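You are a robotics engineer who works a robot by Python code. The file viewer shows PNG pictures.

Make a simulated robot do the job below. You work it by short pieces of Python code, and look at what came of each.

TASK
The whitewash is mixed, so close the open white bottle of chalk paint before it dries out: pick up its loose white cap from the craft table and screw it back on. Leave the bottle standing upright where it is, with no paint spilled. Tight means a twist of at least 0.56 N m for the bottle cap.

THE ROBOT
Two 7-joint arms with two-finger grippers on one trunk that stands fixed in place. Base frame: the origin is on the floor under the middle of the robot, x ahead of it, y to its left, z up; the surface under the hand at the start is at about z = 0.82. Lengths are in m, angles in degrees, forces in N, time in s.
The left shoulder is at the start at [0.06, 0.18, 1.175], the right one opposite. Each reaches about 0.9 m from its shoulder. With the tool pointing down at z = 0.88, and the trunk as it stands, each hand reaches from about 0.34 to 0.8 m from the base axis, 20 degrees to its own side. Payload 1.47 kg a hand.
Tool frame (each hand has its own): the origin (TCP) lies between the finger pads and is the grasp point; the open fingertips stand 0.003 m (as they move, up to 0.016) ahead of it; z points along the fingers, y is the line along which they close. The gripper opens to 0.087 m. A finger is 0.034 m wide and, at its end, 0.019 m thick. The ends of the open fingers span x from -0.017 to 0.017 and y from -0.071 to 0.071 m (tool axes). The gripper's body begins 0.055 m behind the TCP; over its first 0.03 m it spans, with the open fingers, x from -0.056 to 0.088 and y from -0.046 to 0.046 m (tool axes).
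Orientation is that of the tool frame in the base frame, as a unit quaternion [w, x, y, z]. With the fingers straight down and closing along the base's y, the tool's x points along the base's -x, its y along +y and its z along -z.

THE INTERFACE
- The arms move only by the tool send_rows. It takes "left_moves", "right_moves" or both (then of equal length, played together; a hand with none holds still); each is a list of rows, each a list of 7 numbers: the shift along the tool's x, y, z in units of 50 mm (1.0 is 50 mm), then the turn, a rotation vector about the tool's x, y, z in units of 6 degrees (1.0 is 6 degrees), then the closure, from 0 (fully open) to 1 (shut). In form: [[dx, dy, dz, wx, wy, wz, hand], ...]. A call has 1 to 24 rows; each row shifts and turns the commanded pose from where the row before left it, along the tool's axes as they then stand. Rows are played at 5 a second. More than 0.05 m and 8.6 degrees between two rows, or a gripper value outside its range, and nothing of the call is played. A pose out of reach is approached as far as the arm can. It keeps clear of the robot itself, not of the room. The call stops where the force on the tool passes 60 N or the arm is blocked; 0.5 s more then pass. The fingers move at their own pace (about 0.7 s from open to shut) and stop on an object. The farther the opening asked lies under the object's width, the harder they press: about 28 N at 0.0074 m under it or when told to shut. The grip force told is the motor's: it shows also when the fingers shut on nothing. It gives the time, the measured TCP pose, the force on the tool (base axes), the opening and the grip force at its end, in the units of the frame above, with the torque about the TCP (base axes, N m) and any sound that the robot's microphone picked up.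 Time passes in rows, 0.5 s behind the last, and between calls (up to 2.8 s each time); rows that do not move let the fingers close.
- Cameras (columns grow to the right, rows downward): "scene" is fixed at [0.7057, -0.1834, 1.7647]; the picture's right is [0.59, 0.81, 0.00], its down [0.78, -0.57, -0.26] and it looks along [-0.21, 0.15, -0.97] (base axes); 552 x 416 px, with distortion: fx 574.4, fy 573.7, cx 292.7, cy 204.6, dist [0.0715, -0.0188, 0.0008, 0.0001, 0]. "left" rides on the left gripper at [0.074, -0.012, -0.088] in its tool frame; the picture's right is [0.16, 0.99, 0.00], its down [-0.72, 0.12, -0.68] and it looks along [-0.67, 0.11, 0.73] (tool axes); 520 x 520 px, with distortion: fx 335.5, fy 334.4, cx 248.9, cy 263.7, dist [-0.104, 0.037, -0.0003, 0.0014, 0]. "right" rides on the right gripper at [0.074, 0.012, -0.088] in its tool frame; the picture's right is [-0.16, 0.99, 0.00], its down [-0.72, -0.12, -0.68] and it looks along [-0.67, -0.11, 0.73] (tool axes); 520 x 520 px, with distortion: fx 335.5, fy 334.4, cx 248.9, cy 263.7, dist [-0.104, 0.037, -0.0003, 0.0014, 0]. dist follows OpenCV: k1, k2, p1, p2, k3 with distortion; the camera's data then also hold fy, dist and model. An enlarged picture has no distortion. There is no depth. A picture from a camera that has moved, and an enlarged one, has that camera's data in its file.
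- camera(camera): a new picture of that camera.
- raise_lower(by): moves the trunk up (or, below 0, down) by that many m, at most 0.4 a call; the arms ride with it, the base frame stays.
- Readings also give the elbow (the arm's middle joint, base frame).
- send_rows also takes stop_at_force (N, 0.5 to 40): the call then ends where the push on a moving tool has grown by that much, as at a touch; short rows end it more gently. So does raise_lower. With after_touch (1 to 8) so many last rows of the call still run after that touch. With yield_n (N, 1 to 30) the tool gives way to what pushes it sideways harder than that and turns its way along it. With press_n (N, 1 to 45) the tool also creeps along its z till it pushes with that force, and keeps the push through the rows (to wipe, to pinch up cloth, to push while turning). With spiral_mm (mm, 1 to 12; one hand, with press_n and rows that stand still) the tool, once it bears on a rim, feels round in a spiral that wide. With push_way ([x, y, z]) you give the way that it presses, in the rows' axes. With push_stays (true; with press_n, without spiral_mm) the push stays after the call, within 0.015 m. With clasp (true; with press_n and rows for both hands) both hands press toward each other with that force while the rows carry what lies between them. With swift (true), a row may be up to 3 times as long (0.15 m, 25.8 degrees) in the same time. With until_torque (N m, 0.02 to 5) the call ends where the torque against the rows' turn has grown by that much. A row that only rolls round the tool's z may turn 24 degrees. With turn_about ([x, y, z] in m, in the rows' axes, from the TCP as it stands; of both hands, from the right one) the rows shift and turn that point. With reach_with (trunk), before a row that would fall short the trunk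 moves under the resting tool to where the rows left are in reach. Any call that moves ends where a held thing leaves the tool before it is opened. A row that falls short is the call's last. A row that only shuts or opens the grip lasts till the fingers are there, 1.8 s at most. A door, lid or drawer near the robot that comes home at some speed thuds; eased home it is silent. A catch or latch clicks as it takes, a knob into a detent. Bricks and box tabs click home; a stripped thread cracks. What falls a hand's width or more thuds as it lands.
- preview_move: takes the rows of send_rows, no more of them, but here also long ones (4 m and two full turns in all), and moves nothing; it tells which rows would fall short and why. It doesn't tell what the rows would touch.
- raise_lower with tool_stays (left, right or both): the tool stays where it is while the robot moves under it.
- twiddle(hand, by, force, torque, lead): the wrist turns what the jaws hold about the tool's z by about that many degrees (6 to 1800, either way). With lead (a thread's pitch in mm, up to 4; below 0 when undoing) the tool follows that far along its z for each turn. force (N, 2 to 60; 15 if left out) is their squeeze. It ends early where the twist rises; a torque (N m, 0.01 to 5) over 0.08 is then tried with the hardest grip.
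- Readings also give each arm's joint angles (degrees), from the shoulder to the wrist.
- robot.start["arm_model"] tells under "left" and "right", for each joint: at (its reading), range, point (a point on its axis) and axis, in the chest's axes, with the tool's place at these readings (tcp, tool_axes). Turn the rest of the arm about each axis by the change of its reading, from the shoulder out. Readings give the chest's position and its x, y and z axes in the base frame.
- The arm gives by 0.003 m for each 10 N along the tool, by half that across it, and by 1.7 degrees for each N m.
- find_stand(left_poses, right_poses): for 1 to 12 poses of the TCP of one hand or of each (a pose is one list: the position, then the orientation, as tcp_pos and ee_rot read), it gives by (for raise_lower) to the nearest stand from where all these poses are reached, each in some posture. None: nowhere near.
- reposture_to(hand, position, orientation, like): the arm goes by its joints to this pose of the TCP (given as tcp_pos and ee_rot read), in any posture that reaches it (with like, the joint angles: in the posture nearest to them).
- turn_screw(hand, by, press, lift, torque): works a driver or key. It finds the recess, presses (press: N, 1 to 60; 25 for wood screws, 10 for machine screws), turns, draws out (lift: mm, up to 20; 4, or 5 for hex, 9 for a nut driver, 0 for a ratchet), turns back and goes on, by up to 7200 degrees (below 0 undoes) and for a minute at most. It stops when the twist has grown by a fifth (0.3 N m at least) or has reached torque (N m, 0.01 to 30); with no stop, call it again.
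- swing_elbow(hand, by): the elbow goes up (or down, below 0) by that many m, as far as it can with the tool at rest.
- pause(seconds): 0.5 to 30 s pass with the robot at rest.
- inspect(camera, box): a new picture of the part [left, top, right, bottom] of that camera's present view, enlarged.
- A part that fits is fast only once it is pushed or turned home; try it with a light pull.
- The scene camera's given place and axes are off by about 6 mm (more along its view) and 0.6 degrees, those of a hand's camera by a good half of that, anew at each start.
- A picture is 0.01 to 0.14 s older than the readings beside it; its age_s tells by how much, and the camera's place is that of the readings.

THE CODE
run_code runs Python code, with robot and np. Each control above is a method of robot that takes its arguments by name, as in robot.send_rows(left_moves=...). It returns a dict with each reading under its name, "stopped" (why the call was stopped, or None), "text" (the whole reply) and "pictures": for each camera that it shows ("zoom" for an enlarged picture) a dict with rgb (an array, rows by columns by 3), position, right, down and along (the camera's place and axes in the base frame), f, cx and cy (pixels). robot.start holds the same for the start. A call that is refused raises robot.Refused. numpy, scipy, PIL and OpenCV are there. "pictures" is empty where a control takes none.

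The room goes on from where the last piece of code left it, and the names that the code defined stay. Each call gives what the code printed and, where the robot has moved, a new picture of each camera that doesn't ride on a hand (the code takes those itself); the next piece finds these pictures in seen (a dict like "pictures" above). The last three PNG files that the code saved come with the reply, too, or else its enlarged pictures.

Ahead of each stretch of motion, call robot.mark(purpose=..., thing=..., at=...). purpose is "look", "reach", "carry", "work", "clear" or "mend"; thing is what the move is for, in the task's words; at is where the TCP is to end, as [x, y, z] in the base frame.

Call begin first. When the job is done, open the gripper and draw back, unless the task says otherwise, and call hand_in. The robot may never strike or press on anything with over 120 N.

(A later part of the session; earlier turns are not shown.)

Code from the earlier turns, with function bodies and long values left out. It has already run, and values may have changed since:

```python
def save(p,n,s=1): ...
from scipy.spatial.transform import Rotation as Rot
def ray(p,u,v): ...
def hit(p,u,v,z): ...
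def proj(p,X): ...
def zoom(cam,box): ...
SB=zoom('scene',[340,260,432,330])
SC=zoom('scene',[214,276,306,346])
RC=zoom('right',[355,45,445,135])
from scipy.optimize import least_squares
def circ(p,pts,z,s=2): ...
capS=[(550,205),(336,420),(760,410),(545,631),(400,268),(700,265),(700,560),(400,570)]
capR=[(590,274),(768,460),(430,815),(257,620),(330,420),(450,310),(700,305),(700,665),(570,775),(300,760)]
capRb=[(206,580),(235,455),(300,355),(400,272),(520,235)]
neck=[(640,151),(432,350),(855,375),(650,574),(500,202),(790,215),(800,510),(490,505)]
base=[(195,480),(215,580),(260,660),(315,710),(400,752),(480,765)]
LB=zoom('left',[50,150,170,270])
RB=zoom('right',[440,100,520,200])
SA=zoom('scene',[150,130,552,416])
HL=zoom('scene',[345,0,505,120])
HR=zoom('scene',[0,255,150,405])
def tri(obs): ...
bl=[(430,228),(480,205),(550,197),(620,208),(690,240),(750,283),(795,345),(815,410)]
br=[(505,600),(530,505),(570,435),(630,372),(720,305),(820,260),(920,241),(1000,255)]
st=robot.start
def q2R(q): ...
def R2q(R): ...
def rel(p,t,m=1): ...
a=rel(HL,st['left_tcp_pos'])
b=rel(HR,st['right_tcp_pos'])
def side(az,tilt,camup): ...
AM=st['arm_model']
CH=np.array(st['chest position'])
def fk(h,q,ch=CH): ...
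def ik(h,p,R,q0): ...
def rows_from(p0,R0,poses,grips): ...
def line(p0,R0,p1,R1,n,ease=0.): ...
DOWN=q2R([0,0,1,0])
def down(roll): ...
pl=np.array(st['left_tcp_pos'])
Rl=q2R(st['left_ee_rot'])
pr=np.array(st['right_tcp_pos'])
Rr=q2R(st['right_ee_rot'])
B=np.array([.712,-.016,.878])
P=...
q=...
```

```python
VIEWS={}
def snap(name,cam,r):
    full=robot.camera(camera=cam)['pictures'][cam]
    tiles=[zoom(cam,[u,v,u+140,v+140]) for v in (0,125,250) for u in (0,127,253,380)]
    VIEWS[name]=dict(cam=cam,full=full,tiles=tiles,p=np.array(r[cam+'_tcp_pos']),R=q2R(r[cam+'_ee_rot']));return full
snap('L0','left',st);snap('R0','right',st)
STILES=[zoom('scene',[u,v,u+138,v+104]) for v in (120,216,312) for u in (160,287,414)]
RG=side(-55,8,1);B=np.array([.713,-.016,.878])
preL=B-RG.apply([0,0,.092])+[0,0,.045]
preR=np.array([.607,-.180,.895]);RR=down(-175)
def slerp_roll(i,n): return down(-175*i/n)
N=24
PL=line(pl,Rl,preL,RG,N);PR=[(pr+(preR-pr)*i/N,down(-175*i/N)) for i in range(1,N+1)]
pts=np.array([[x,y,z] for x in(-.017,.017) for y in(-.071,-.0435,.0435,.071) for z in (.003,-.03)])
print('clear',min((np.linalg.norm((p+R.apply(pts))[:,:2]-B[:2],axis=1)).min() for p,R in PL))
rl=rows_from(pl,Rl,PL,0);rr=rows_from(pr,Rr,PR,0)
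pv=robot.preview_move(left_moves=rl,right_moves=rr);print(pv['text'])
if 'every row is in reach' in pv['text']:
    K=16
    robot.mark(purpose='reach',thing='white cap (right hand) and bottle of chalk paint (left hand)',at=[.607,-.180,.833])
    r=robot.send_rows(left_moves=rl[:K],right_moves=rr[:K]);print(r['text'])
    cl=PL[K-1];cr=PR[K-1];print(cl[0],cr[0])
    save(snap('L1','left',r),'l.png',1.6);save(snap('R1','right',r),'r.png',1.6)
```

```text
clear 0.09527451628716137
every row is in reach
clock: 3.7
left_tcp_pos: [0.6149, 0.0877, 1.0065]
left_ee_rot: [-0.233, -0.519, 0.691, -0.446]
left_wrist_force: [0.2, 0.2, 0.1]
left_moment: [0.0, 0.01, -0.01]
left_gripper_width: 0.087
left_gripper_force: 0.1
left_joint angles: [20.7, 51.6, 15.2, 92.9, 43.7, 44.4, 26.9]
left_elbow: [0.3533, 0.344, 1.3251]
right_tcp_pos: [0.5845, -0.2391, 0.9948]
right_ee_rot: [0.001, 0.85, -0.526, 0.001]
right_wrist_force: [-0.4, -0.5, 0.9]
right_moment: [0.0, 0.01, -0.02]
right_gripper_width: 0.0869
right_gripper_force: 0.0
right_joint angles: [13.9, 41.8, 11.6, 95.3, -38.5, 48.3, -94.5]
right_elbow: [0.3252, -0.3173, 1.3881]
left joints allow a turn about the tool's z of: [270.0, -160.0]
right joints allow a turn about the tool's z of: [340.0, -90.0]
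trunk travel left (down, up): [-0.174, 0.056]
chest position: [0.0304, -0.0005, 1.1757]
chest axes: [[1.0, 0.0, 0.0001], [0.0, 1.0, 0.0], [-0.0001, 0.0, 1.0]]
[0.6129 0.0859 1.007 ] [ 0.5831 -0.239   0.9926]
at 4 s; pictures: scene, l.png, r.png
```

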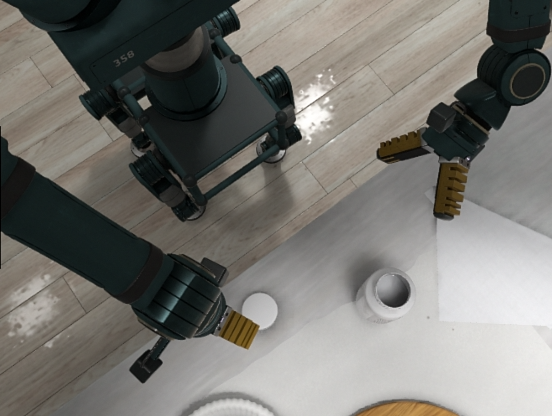

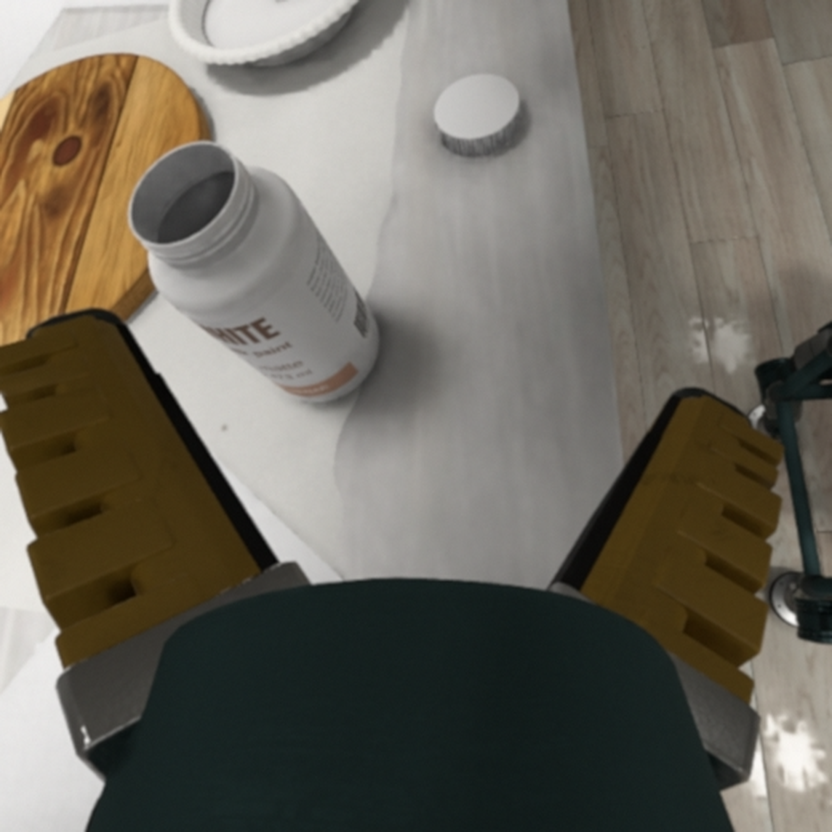

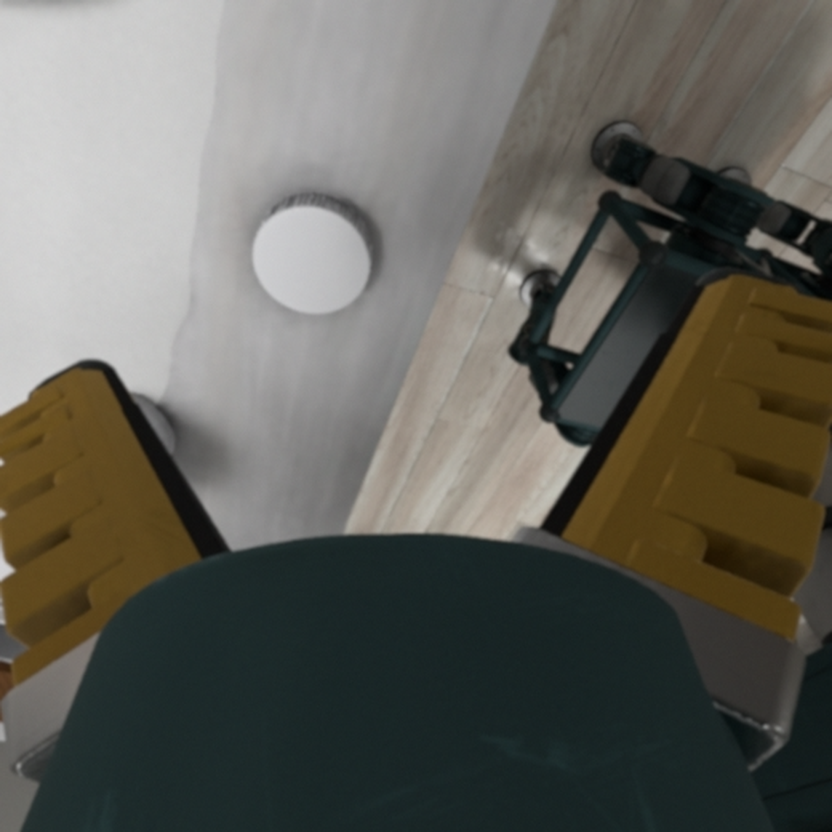

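```python
r1=r
L1N=zoom('left',[65,75,185,195]);L1C=zoom('left',[255,25,345,115]);R1C=zoom('right',[145,108,245,208]);L1B=zoom('left',[120,135,250,265])
save(L1N,'a.png',2);save(L1C,'b.png',2);save(R1C,'c.png',2)
S1=zoom('scene',[360,80,520,230]);S1R=zoom('scene',[115,240,295,390])
for n in ('L0','L1','R0','R1'):
    V=VIEWS[n];f=V['full'];print(n,V['R'].inv().apply(f['position']-V['p']),V['R'].inv().apply(f['along']),V['R'].inv().apply(f['right']),f['position'],V['tiles'][0]['position'],V['tiles'][-1]['position'],f['age_s'])
print(robot.camera(camera='left')['text'])
```

```text
L0 [ 0.0738 -0.0115 -0.0858] [-0.6716  0.1104  0.7327] [ 0.1606  0.987  -0.0016] [0.4435 0.129  1.2351] [0.4435 0.129  1.2351] [0.4435 0.129  1.2351] 0.083
L1 [ 0.0739 -0.0098 -0.0867] [-0.6708  0.1046  0.7342] [0.1576 0.9875 0.0032] [0.5857 0.1238 1.111 ] [0.5857 0.1238 1.111 ] [0.5857 0.1238 1.111 ] 0.085
R0 [ 0.076   0.0117 -0.0877] [-0.6733 -0.1101  0.7311] [-0.1606  0.9871  0.0009] [ 0.4594 -0.3456  1.2757] [ 0.4594 -0.3456  1.2757] [ 0.4594 -0.3456  1.2757] 0.086
R1 [ 0.0749  0.0127 -0.0874] [-0.6715 -0.1106  0.7327] [-0.1592  0.9872  0.0031] [ 0.6065 -0.3115  1.0824] [ 0.6065 -0.3115  1.0824] [ 0.6065 -0.3115  1.0824] 0.087
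taken
at 4 s; pictures: a.png, b.png, c.png
```

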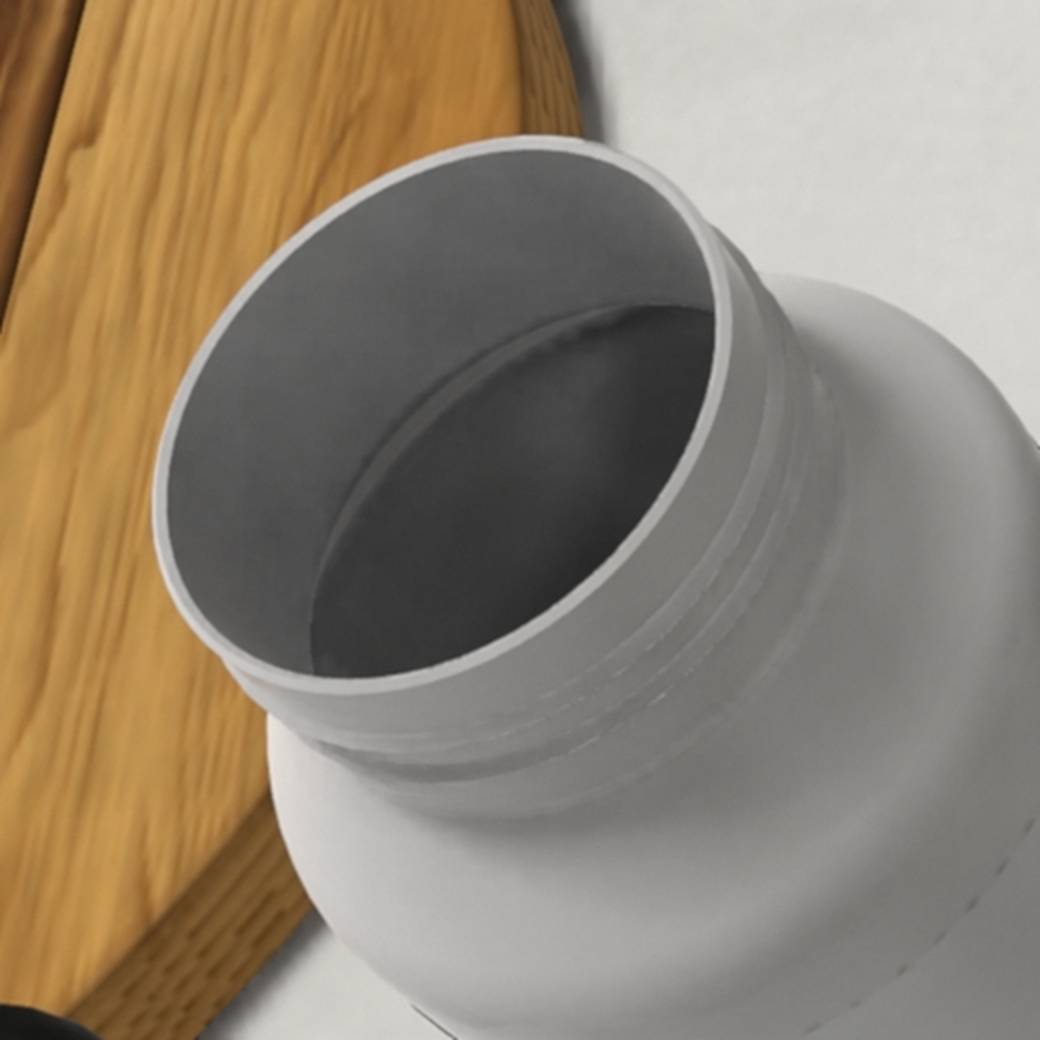

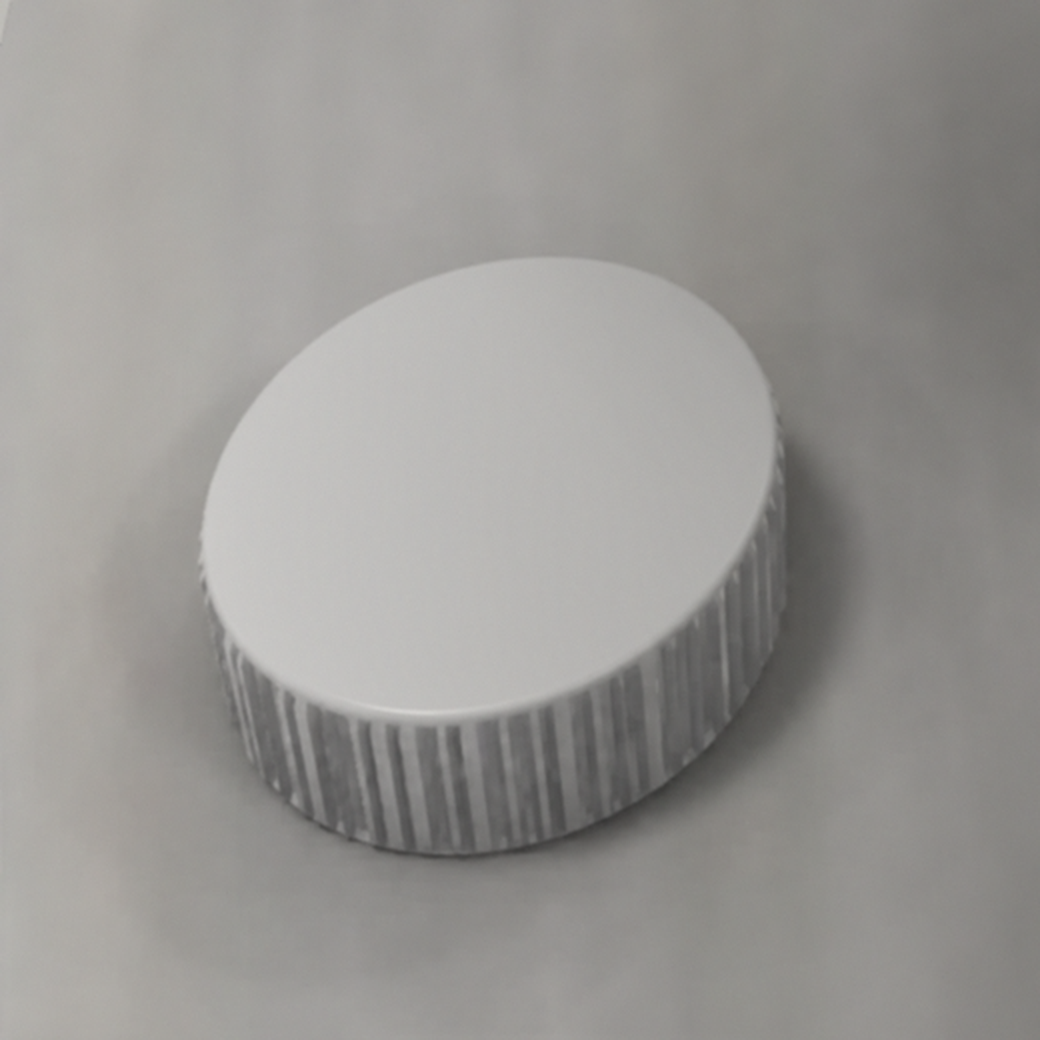

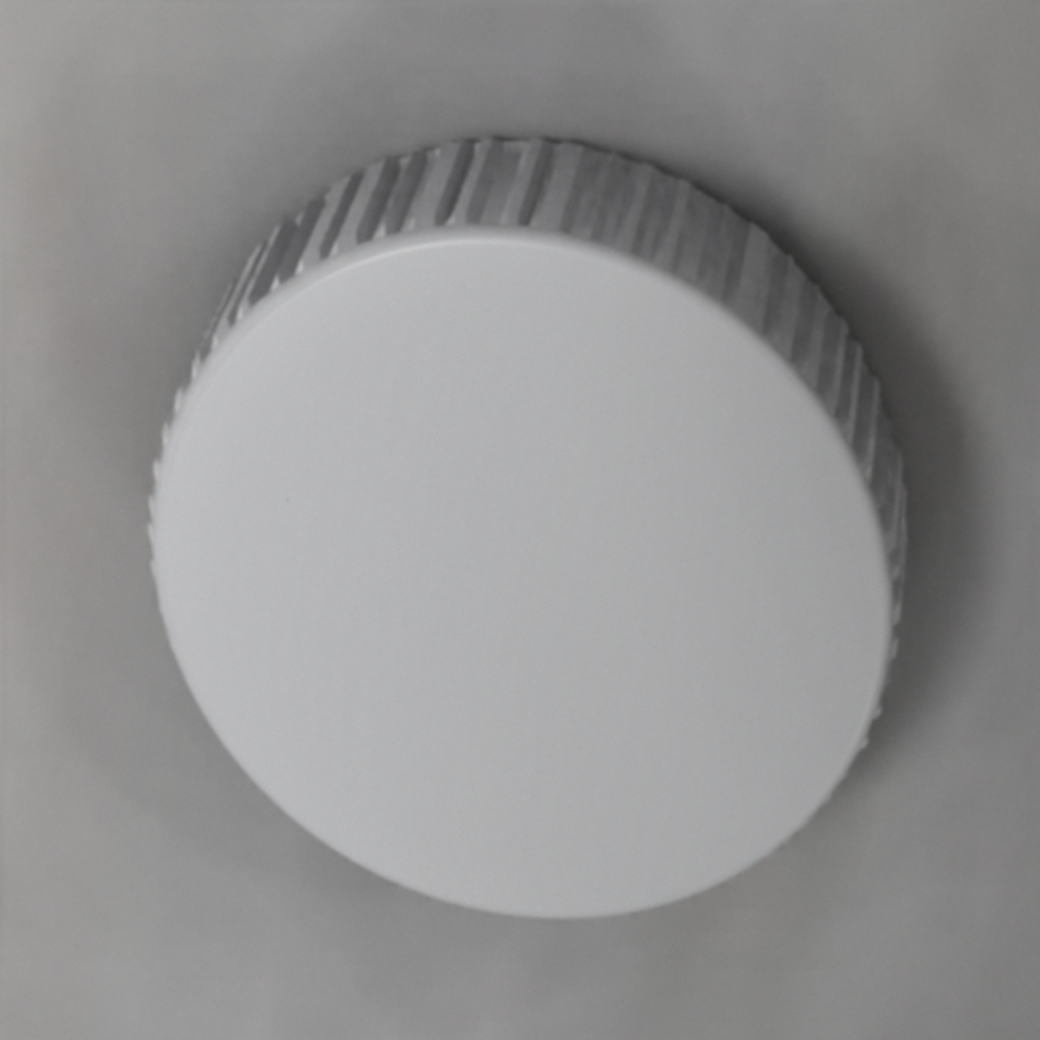

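```python
OBS=[('scene',SC,'capT',capS),('right',RC,'capT',capR),('right',RC,'capB',capRb),('scene',SB,'neck',neck),('scene',SB,'base',base),('left',LB,'base',bl),('right',RB,'base',br),
('left',L1N,'neck',[(530,134),(153,500),(350,694),(732,315),(380,177),(250,278),(660,172),(690,475),(560,617),(200,637)]),
('left',L1C,'capT',[(550,257),(779,430),(420,722),(203,540),(400,290),(280,373),(700,298),(720,585),(600,678),(280,683)]),
('left',L1C,'capB',[(450,855),(340,832),(275,790),(560,838),(670,779),(750,693)]),
('right',R1C,'capT',[(480,227),(157,540),(565,919),(891,620),(300,275),(700,290),(830,420),(800,830),(350,862),(220,740)]),
('right',R1C,'capB',[(520,138),(400,155),(650,166),(760,228),(860,345),(903,470)])]
PTS=[('spot',[('left',LB,903,720),('scene',SB,1050,680)]),('b1',[('left',LB,378,345),('right',RB,945,424)]),('b2',[('left',LB,422,282),('right',RB,857,367)])]
def corr(p,c):
    M=np.stack([p['right'],p['down'],p['along']],1);q=dict(p)
    q['position']=p['position']+M@c[:3];M2=M@Rot.from_rotvec(c[3:]).as_matrix()
    q['right'],q['down'],q['along']=M2.T;return q
names=['cx','cy','czT','crT','zt','crB','bx','by','nz','nr','br']
def bundle():
    x0=np.r_[[.607,-.18,.837,.028,.82,.029,.712,-.016,.96,.025,.036],np.zeros(18),np.concatenate([tri([(p,u,v,2) for c,p,u,v in o])[0] for n,o in PTS])]
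    def f(x):
        g=dict(zip(names,x));C=dict(scene=x[11:17],left=x[17:23],right=x[23:29]);res=[]
        circles=dict(capT=(g['cx'],g['cy'],g['czT'],g['crT']),capB=(g['cx'],g['cy'],g['zt'],g['crB']),neck=(g['bx'],g['by'],g['nz'],g['nr']),base=(g['bx'],g['by'],g['zt']+.003,g['br']))
        for cam,p,k,uv in OBS:
            q=corr(p,C[cam]);cx,cy,z,rad=circles[k];w=.0015 if k=='base' else .0006
            for u,v in uv: res.append((np.linalg.norm(hit(q,u/2-.25,v/2-.25,z)[:2]-[cx,cy])-rad)/w)
        for i,(n,o) in enumerate(PTS):
            X=x[29+3*i:32+3*i]
            for cam,p,u,v in o:
                oo,d=ray(corr(p,C[cam]),u/2-.25,v/2-.25);res+=list(np.cross(X-oo,d)/.0006)
        for c,s in (('scene',1),('left',.55),('right',.55)): res+=list(C[c][:3]/(.005*s))+list(C[c][3:]/(np.radians(.5)*s))
        res.append((g['crB']-g['crT']-.0007)/.0003)
        return np.array(res)
    s=least_squares(f,x0,x_scale=.001);sd=np.sqrt(np.diag(np.linalg.inv(s.jac.T@s.jac)))
    for n,v,e in zip(names,s.x,sd):print(n,round(v,4),round(e,4))
    C=dict(scene=s.x[11:17],left=s.x[17:23],right=s.x[23:29])
    for c in C:print(c,C[c][:3]*1000,np.degrees(C[c][3:]))
    print('rms',np.sqrt(np.mean(s.fun**2)),np.abs(s.fun).max());return dict(zip(names,s.x)),C
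G,CAL=bundle()
CAMT=dict(left=([.074,-.012,-.088],[[.16,.987,0],[-.7227,.1175,-.681],[-.672,.109,.7324]]),right=([.074,.012,-.088],[[-.16,.987,0],[-.7227,-.1175,-.681],[-.672,-.109,.7324]]))
def tcp_of(p,cam):
    R=Rot.align_vectors(np.array([p['right'],p['down'],p['along']]),np.array(CAMT[cam][1]))[0];return p['position']-R.apply(CAMT[cam][0]),R
for n,c in (('L0',(pl,Rl)),('L1',cl),('R0',(pr,Rr)),('R1',cr)):
    V=VIEWS[n];t,R=tcp_of(V['full'],V['cam']);print(n,t,V['p'],c[0],np.degrees((R*c[1].inv()).as_rotvec()))
save(L1B,'a.png',2);save(S1,'b.png',2);save(S1R,'c.png',2)
```

```text
cx 0.6093 0.0006
cy -0.18 0.0006
czT 0.8379 0.0013
crT 0.0284 0.0001
zt 0.8213 0.0014
crB 0.0291 0.0003
bx 0.7103 0.0012
by -0.0165 0.0007
nz 0.974 0.0015
nr 0.0244 0.0002
br 0.036 0.0006
scene [ 0.8735 -1.7647 -3.2678] [ 0.3426 -0.1155  0.2353]
left [-1.1738 -1.8198 -1.1049] [ 0.0557  0.0734 -0.006 ]
right [0.7802 2.3268 5.4456] [-0.1843  0.0985  0.0281]
rms 0.34854755319205655 1.9802003766656133
L0 [0.5175 0.141  1.1471] [0.5173 0.1404 1.1493] [0.5173 0.1404 1.1493] [0.09   0.0431 0.0255]
L1 [0.6135 0.0864 1.0052] [0.6149 0.0877 1.0065] [0.6129 0.0859 1.007 ] [ 0.311  -0.017   0.0852]
R0 [ 0.5334 -0.3576  1.1877] [ 0.5352 -0.3571  1.1878] [ 0.5352 -0.3571  1.1878] [-0.0719 -0.0954 -0.0214]
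R1 [ 0.5845 -0.2401  0.9942] [ 0.5845 -0.2391  0.9948] [ 0.5831 -0.239   0.9926] [-0.1297 -0.2199 -0.1113]
at 4 s; pictures: a.png, b.png, c.png
```

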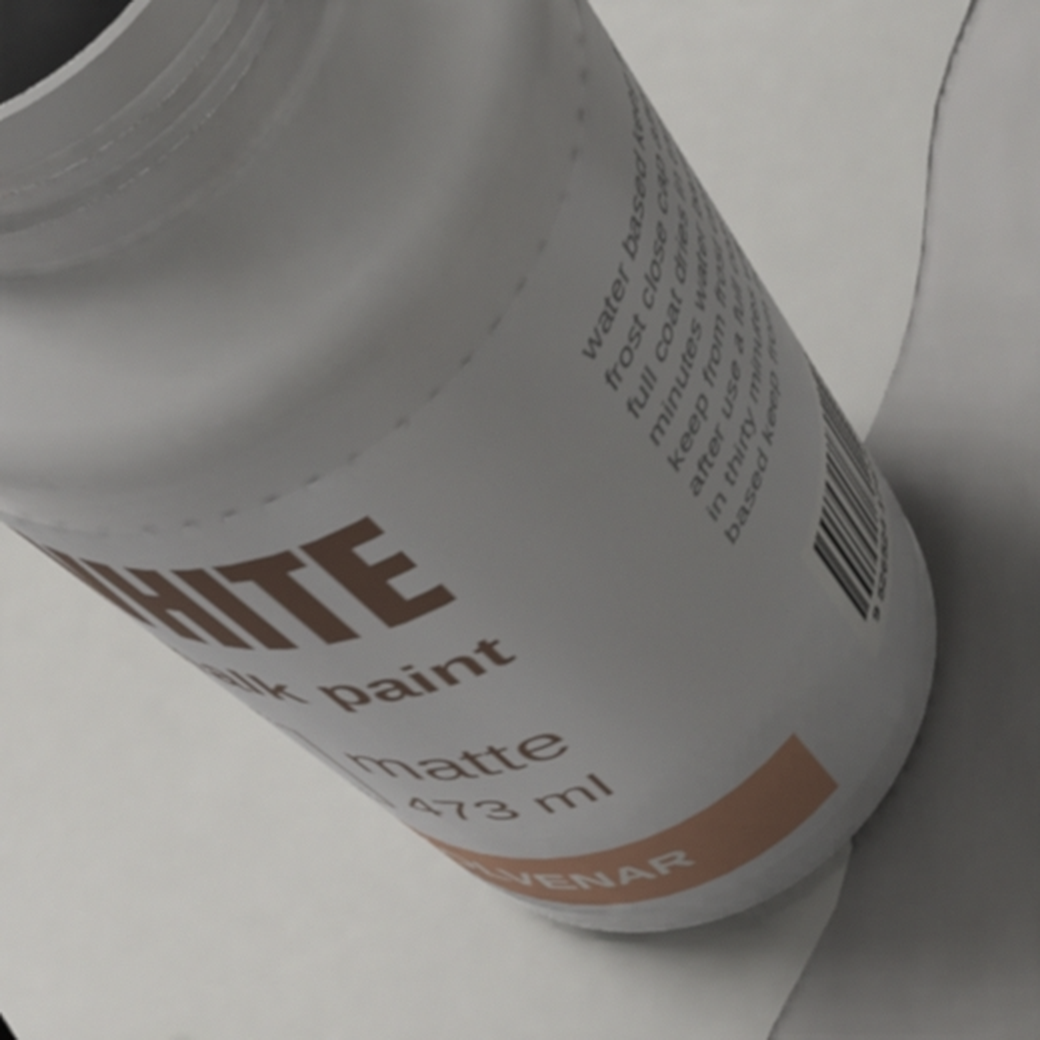

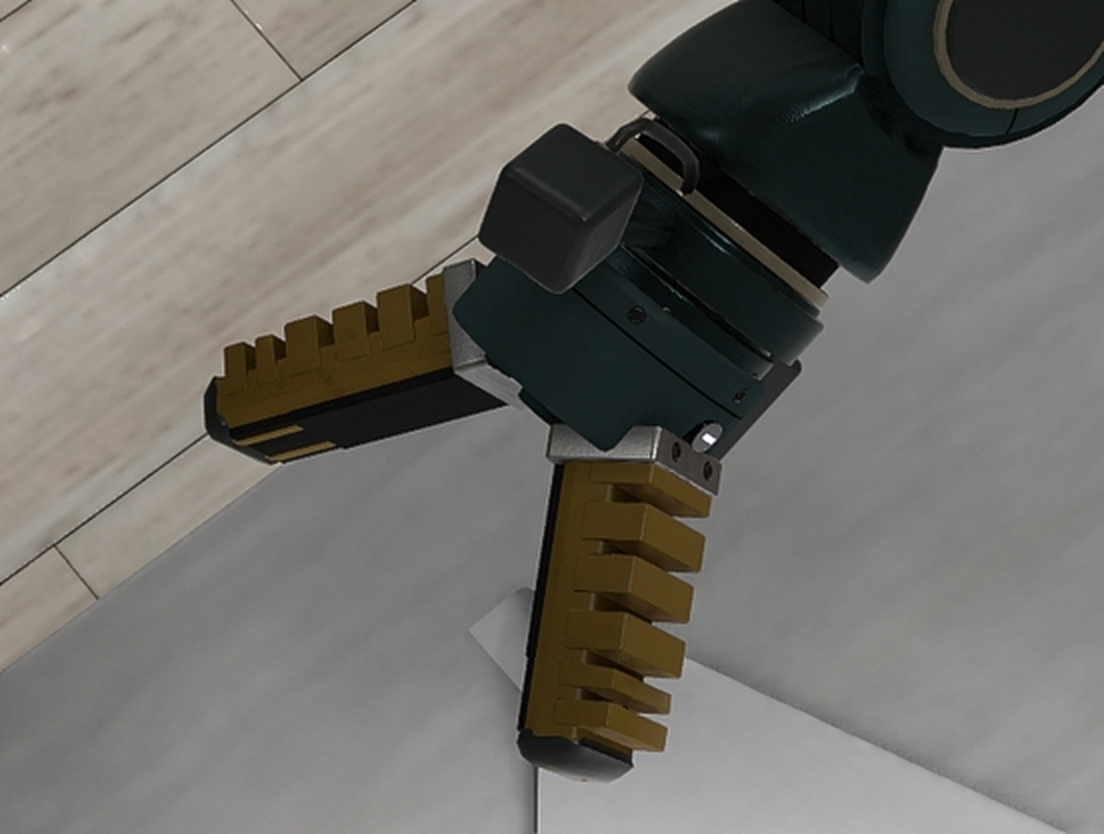

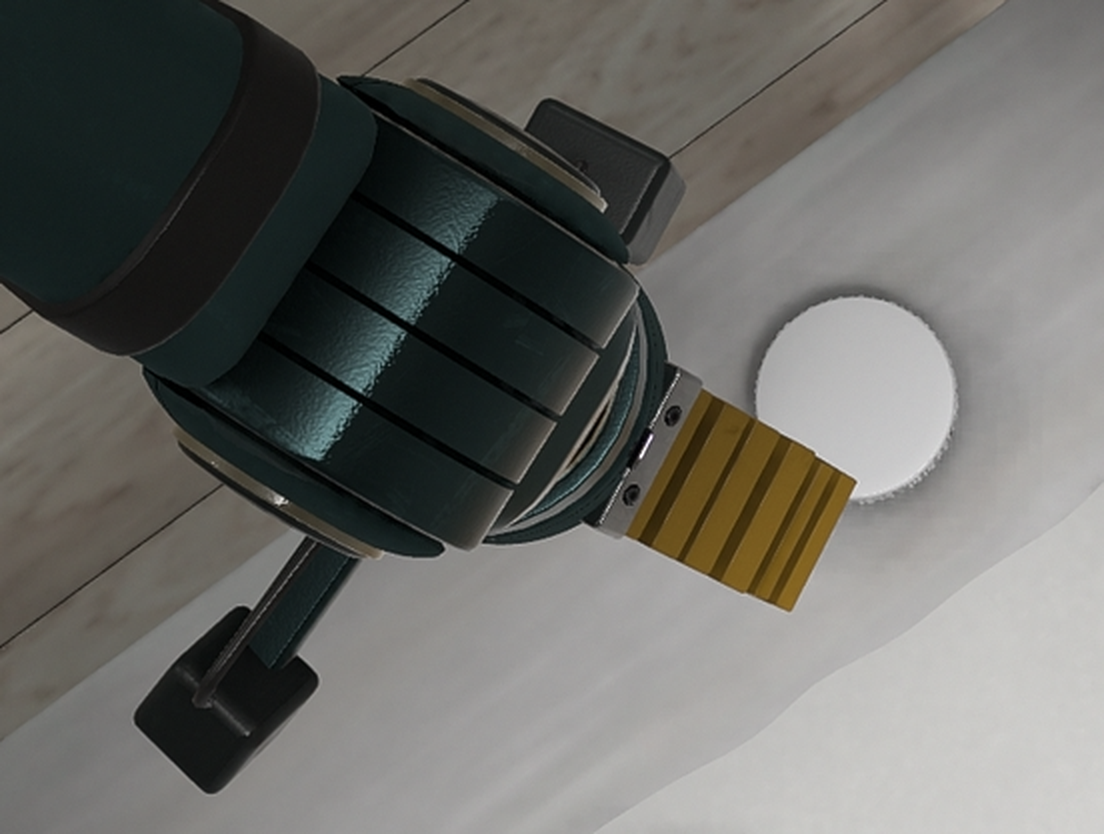

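```python
def totool(p,u,v,tp,tR,x=.017,s=2):
    o,d=ray(p,(u+.5)/s-.5,(v+.5)/s-.5);o=tR.inv().apply(o-tp);d=tR.inv().apply(d);return o+d*(x-o[0])/d[0]
tp,tR=tcp_of(VIEWS['L1']['full'],'left');Sc=corr(S1,CAL['scene'])
for n,uv in dict(A_in_root=(556,465),A_in_step=(527,657),A_in_tip=(519,730),A_tipend=(525,757),A_out_tip=(632,768),A_out=(665,725),A_root_out=(657,462),B_in_root=(455,374),B_in_step=(298,412),B_in_tip=(231,433),B_tipend=(206,425),B_out_tip=(213,380),B_out=(224,347),B_root_out=(443,270),bodyA=(603,450),bodyB=(455,305)).items():
    print(n,totool(Sc,*uv,tp,tR))
Lc=corr(VIEWS['L1']['full'],CAL['left'])
for n,uv in dict(A_in_root=(279,563),A_step=(160,375),A_tip=(127,324),B_root=(553,582),B_tip=(670,400)).items(): print(n,totool(Lc,*uv,tp,tR,s=1.6))
LF1=zoom('left',[0,170,200,370]);LF2=zoom('left',[320,210,520,410]);save(LF1,'a.png',2);save(LF2,'b.png',2)
save(zoom('scene',[372,125,472,225]),'c.png',2)
```

```text
A_in_root [ 0.017  -0.0186 -0.0519]
A_in_step [ 0.017  -0.047  -0.0152]
A_in_tip [ 0.017  -0.0583 -0.0018]
A_tipend [ 0.017  -0.0641  0.0016]
A_out_tip [ 0.017  -0.0853 -0.0143]
A_out [ 0.017  -0.084  -0.0265]
A_root_out [ 0.017  -0.0377 -0.0682]
B_in_root [ 0.017   0.0186 -0.0512]
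B_in_step [ 0.017   0.0456 -0.0177]
B_in_tip [ 0.017   0.0568 -0.0019]
B_tipend [0.017  0.0642 0.0013]
B_out_tip [ 0.017   0.0715 -0.0081]
B_out [ 0.017   0.0755 -0.016 ]
B_root_out [ 0.017   0.0407 -0.0674]
bodyA [ 0.017  -0.0252 -0.0619]
bodyB [ 0.017   0.0315 -0.0632]
A_in_root [ 0.017  -0.0188 -0.0515]
A_step [ 0.017  -0.0438 -0.0187]
A_tip [ 0.017  -0.0542 -0.0055]
B_root [ 0.017   0.0168 -0.0509]
B_tip [ 0.017   0.0516 -0.0071]
at 4 s; pictures: a.png, b.png, c.png
```

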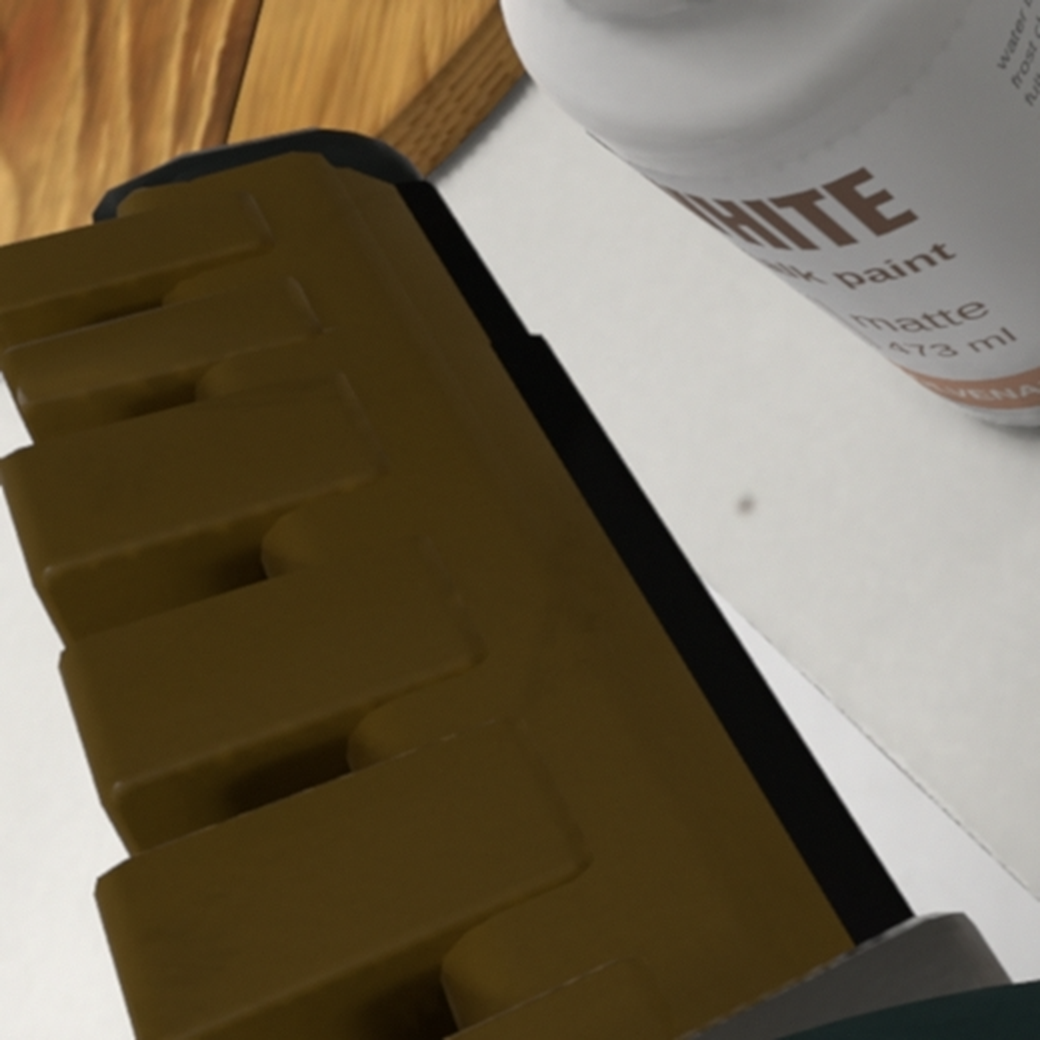

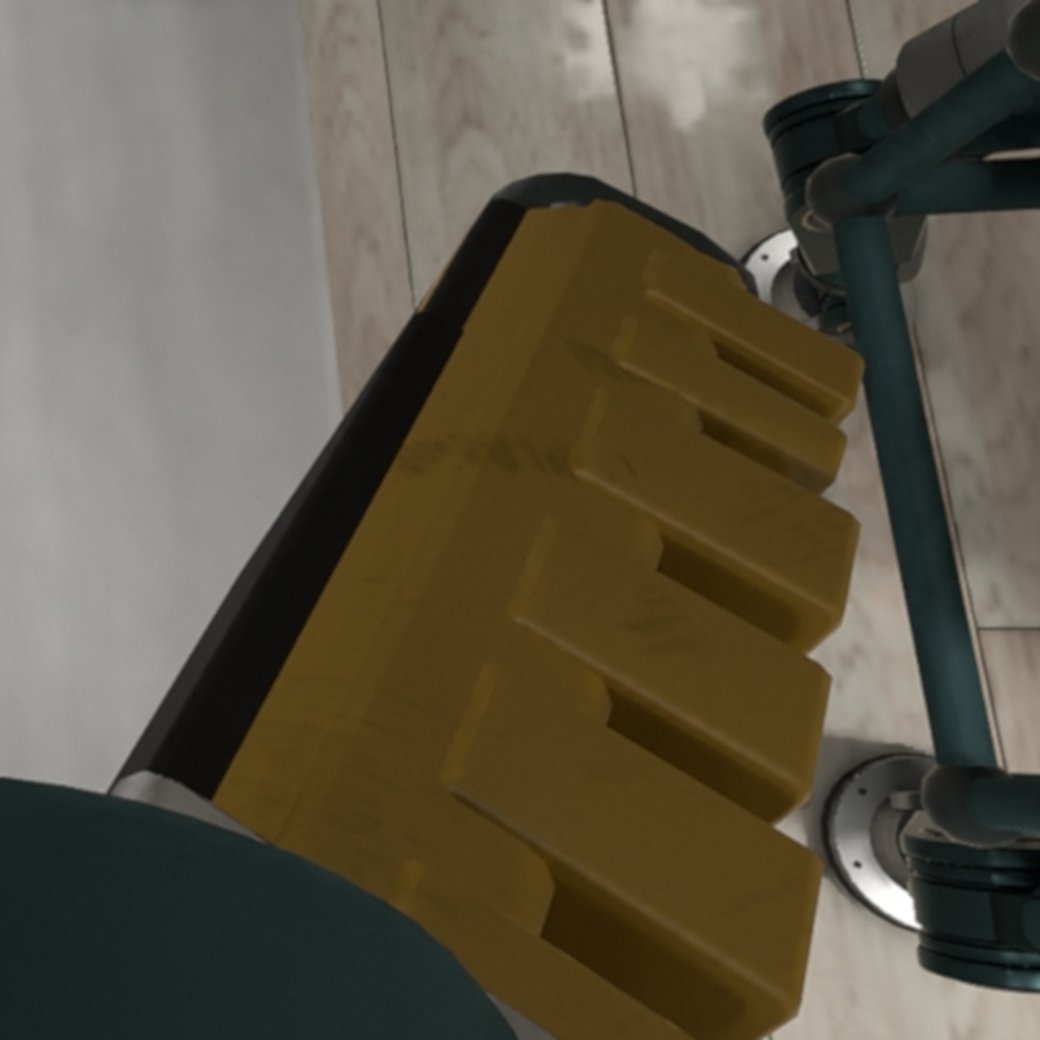

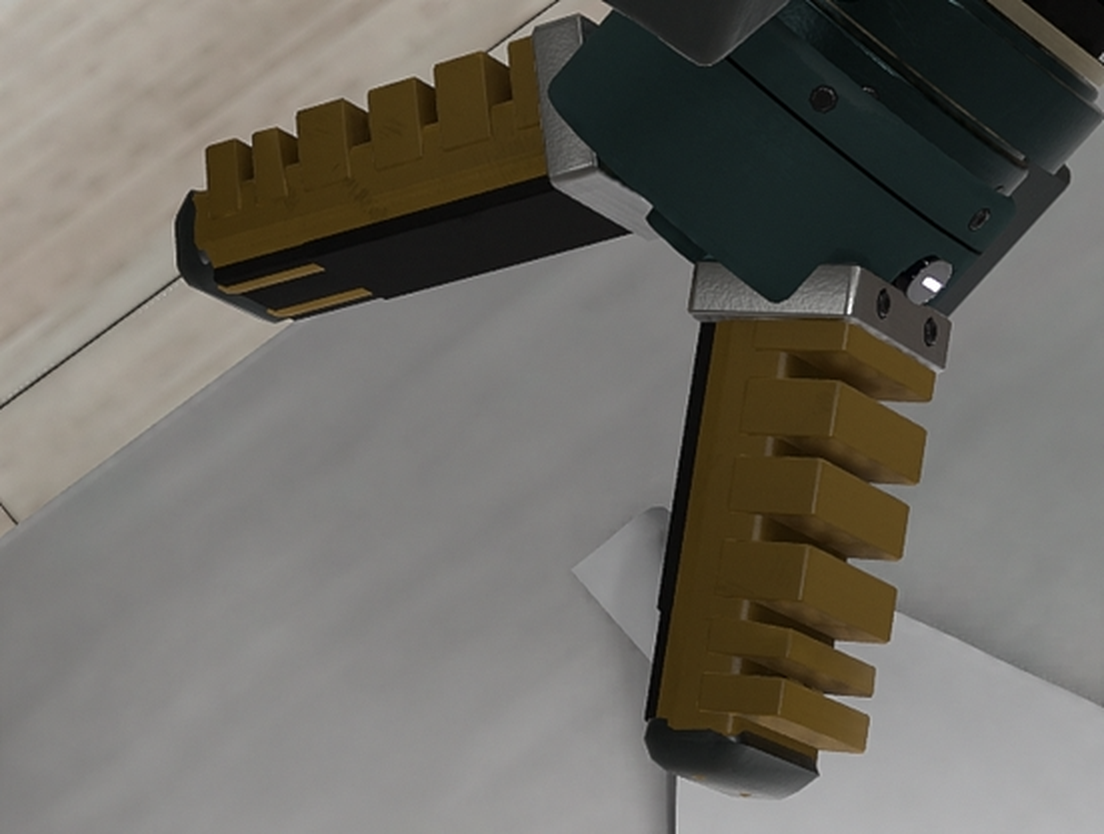

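```python
RG=side(-55,0,1);B=np.array([G['bx'],G['by'],.890]);gL=B-RG.apply([0,0,.011])
preL=B-RG.apply([0,0,.085])+[0,0,.04]
preR=np.array([G['cx'],G['cy'],.885])
PL=line(*cl,preL,RG,9);PR=line(*cr,preR,down(-180),9)
pv=robot.preview_move(left_moves=rows_from(*cl,PL+line(preL,RG,gL,RG,4),0),right_moves=rows_from(*cr,PR+line(preR,down(-180),preR-[0,0,.05],down(-180),4),0));print(pv['text'])
print('clear',min((np.linalg.norm((p+R.apply(pts))[:,:2]-B[:2],axis=1)).min() for p,R in PL))
if 'every row is in reach' in pv['text']:
    r=robot.send_rows(left_moves=rows_from(*cl,PL,0),right_moves=rows_from(*cr,PR,0));print(r['text'])
    cl=PL[-1];cr=PR[-1];print(cl[0],cr[0])
    save(snap('L2','left',r),'l.png',1.6);save(snap('R2','right',r),'r.png',1.6)
```

```text
every row is in reach
clear 0.09282375773475238
clock: 6.1
left_tcp_pos: [0.6641, 0.0537, 0.9286]
left_ee_rot: [0.325, 0.627, -0.328, 0.627]
left_wrist_force: [0.6, 0.4, -0.3]
left_moment: [0.02, 0.02, 0.02]
left_gripper_width: 0.087
left_gripper_force: 0.0
left_joint angles: [39.8, 79.9, 37.6, 89.2, 79.9, 37.2, 5.3]
left_elbow: [0.3534, 0.3917, 1.1347]
right_tcp_pos: [0.6102, -0.1773, 0.8843]
right_ee_rot: [0.001, 1.0, 0.0, 0.0]
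right_wrist_force: [-0.9, 0.7, -0.8]
right_moment: [0.0, -0.01, 0.02]
right_gripper_width: 0.0869
right_gripper_force: 0.0
right_joint angles: [16.2, 59.7, 19.3, 87.4, -54.8, 46.9, -143.3]
right_elbow: [0.3815, -0.3108, 1.2917]
left joints allow a turn about the tool's z of: [270.0, -160.0]
right joints allow a turn about the tool's z of: [360.0, -30.0]
trunk travel left (down, up): [-0.174, 0.056]
chest position: [0.0305, -0.0006, 1.1757]
chest axes: [[1.0, 0.0, 0.0], [0.0, 1.0, 0.0001], [0.0, -0.0001, 1.0]]
[0.6615 0.0532 0.93  ] [ 0.6093 -0.18    0.885 ]
at 6 s; pictures: scene, l.png, r.png
```

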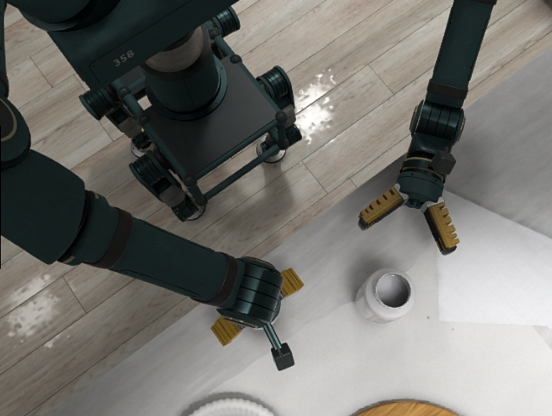

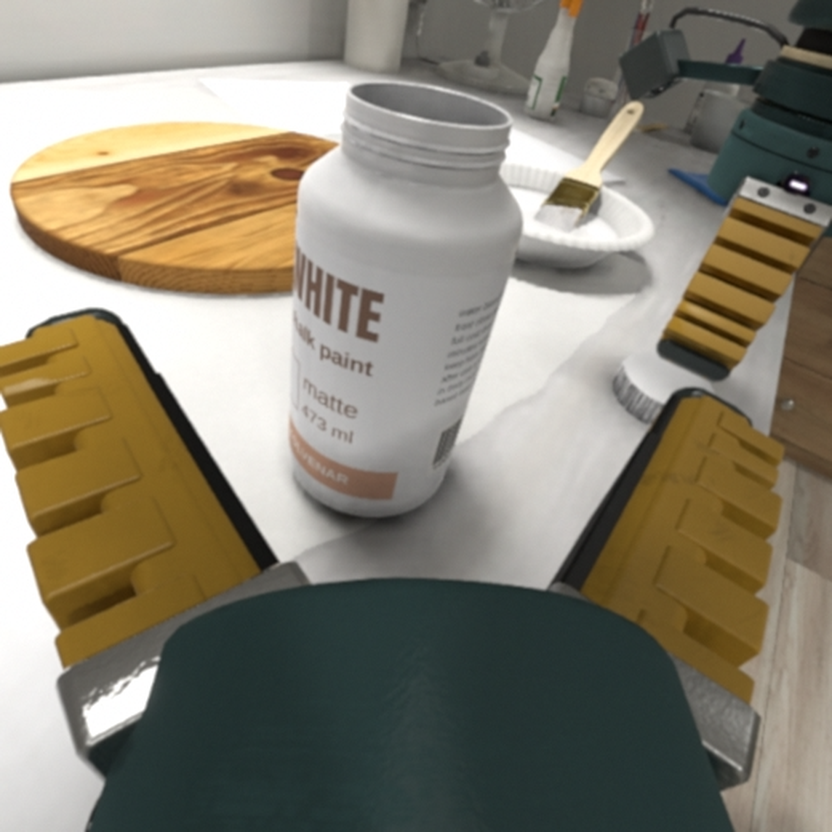

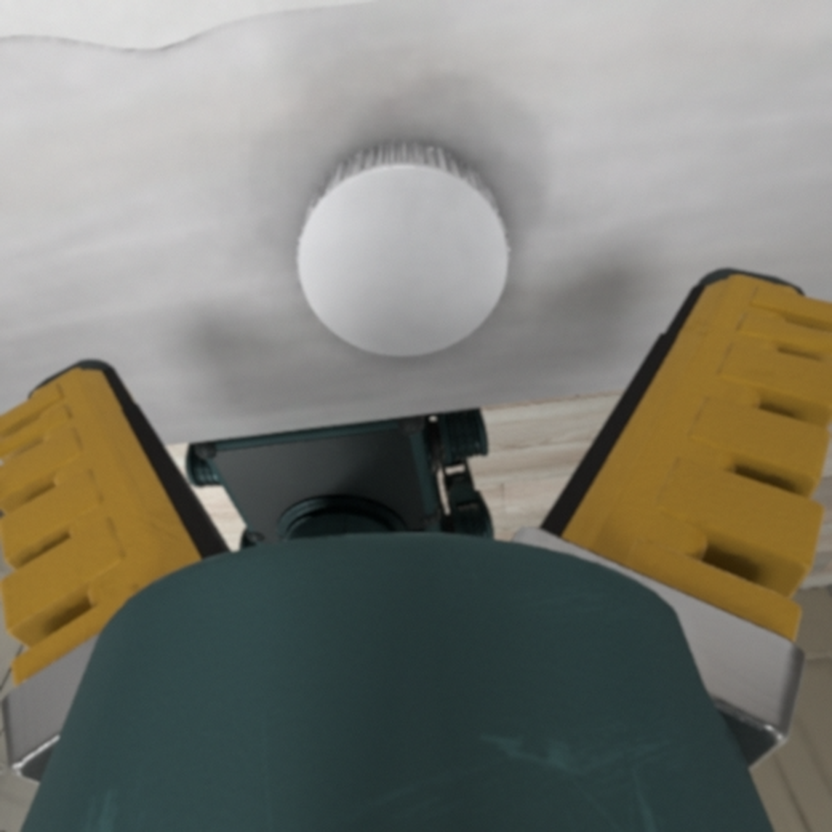

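```python
r2=r
L2N=zoom('left',[195,30,335,170]);R2C=zoom('right',[172,75,332,235]);L2B=zoom('left',[165,190,310,335])
save(L2N,'a.png',2);save(R2C,'b.png',2);save(L2B,'c.png',2)
for n,c in (('L2',cl),('R2',cr)):
    V=VIEWS[n];t,R=tcp_of(V['full'],V['cam']);print(n,t,V['p'],c[0],np.degrees((R*c[1].inv()).as_rotvec()))
for rr_ in (st,r1,r2):
    for h in('left','right'): print(h,fk(h,rr_[h+'_joint angles'],np.array(rr_['chest position']))[0],rr_[h+'_tcp_pos'])
```

```text
L2 [0.6641 0.0537 0.9287] [0.6641 0.0537 0.9286] [0.6615 0.0532 0.93  ] [ 0.2412 -0.3074  0.2323]
R2 [ 0.6082 -0.1785  0.8849] [ 0.6102 -0.1773  0.8843] [ 0.6093 -0.18    0.885 ] [-0.0138 -0.0737  0.0336]
left [0.5182 0.1399 1.1492] [0.5173, 0.1404, 1.1493]
right [ 0.5355 -0.3575  1.1886] [0.5352, -0.3571, 1.1878]
left [0.6149 0.087  1.0065] [0.6149, 0.0877, 1.0065]
right [ 0.5849 -0.2396  0.9945] [0.5845, -0.2391, 0.9948]
left [0.6644 0.0541 0.9297] [0.6641, 0.0537, 0.9286]
right [ 0.6104 -0.1789  0.8856] [0.6102, -0.1773, 0.8843]
at 6 s; pictures: a.png, b.png, c.png
```

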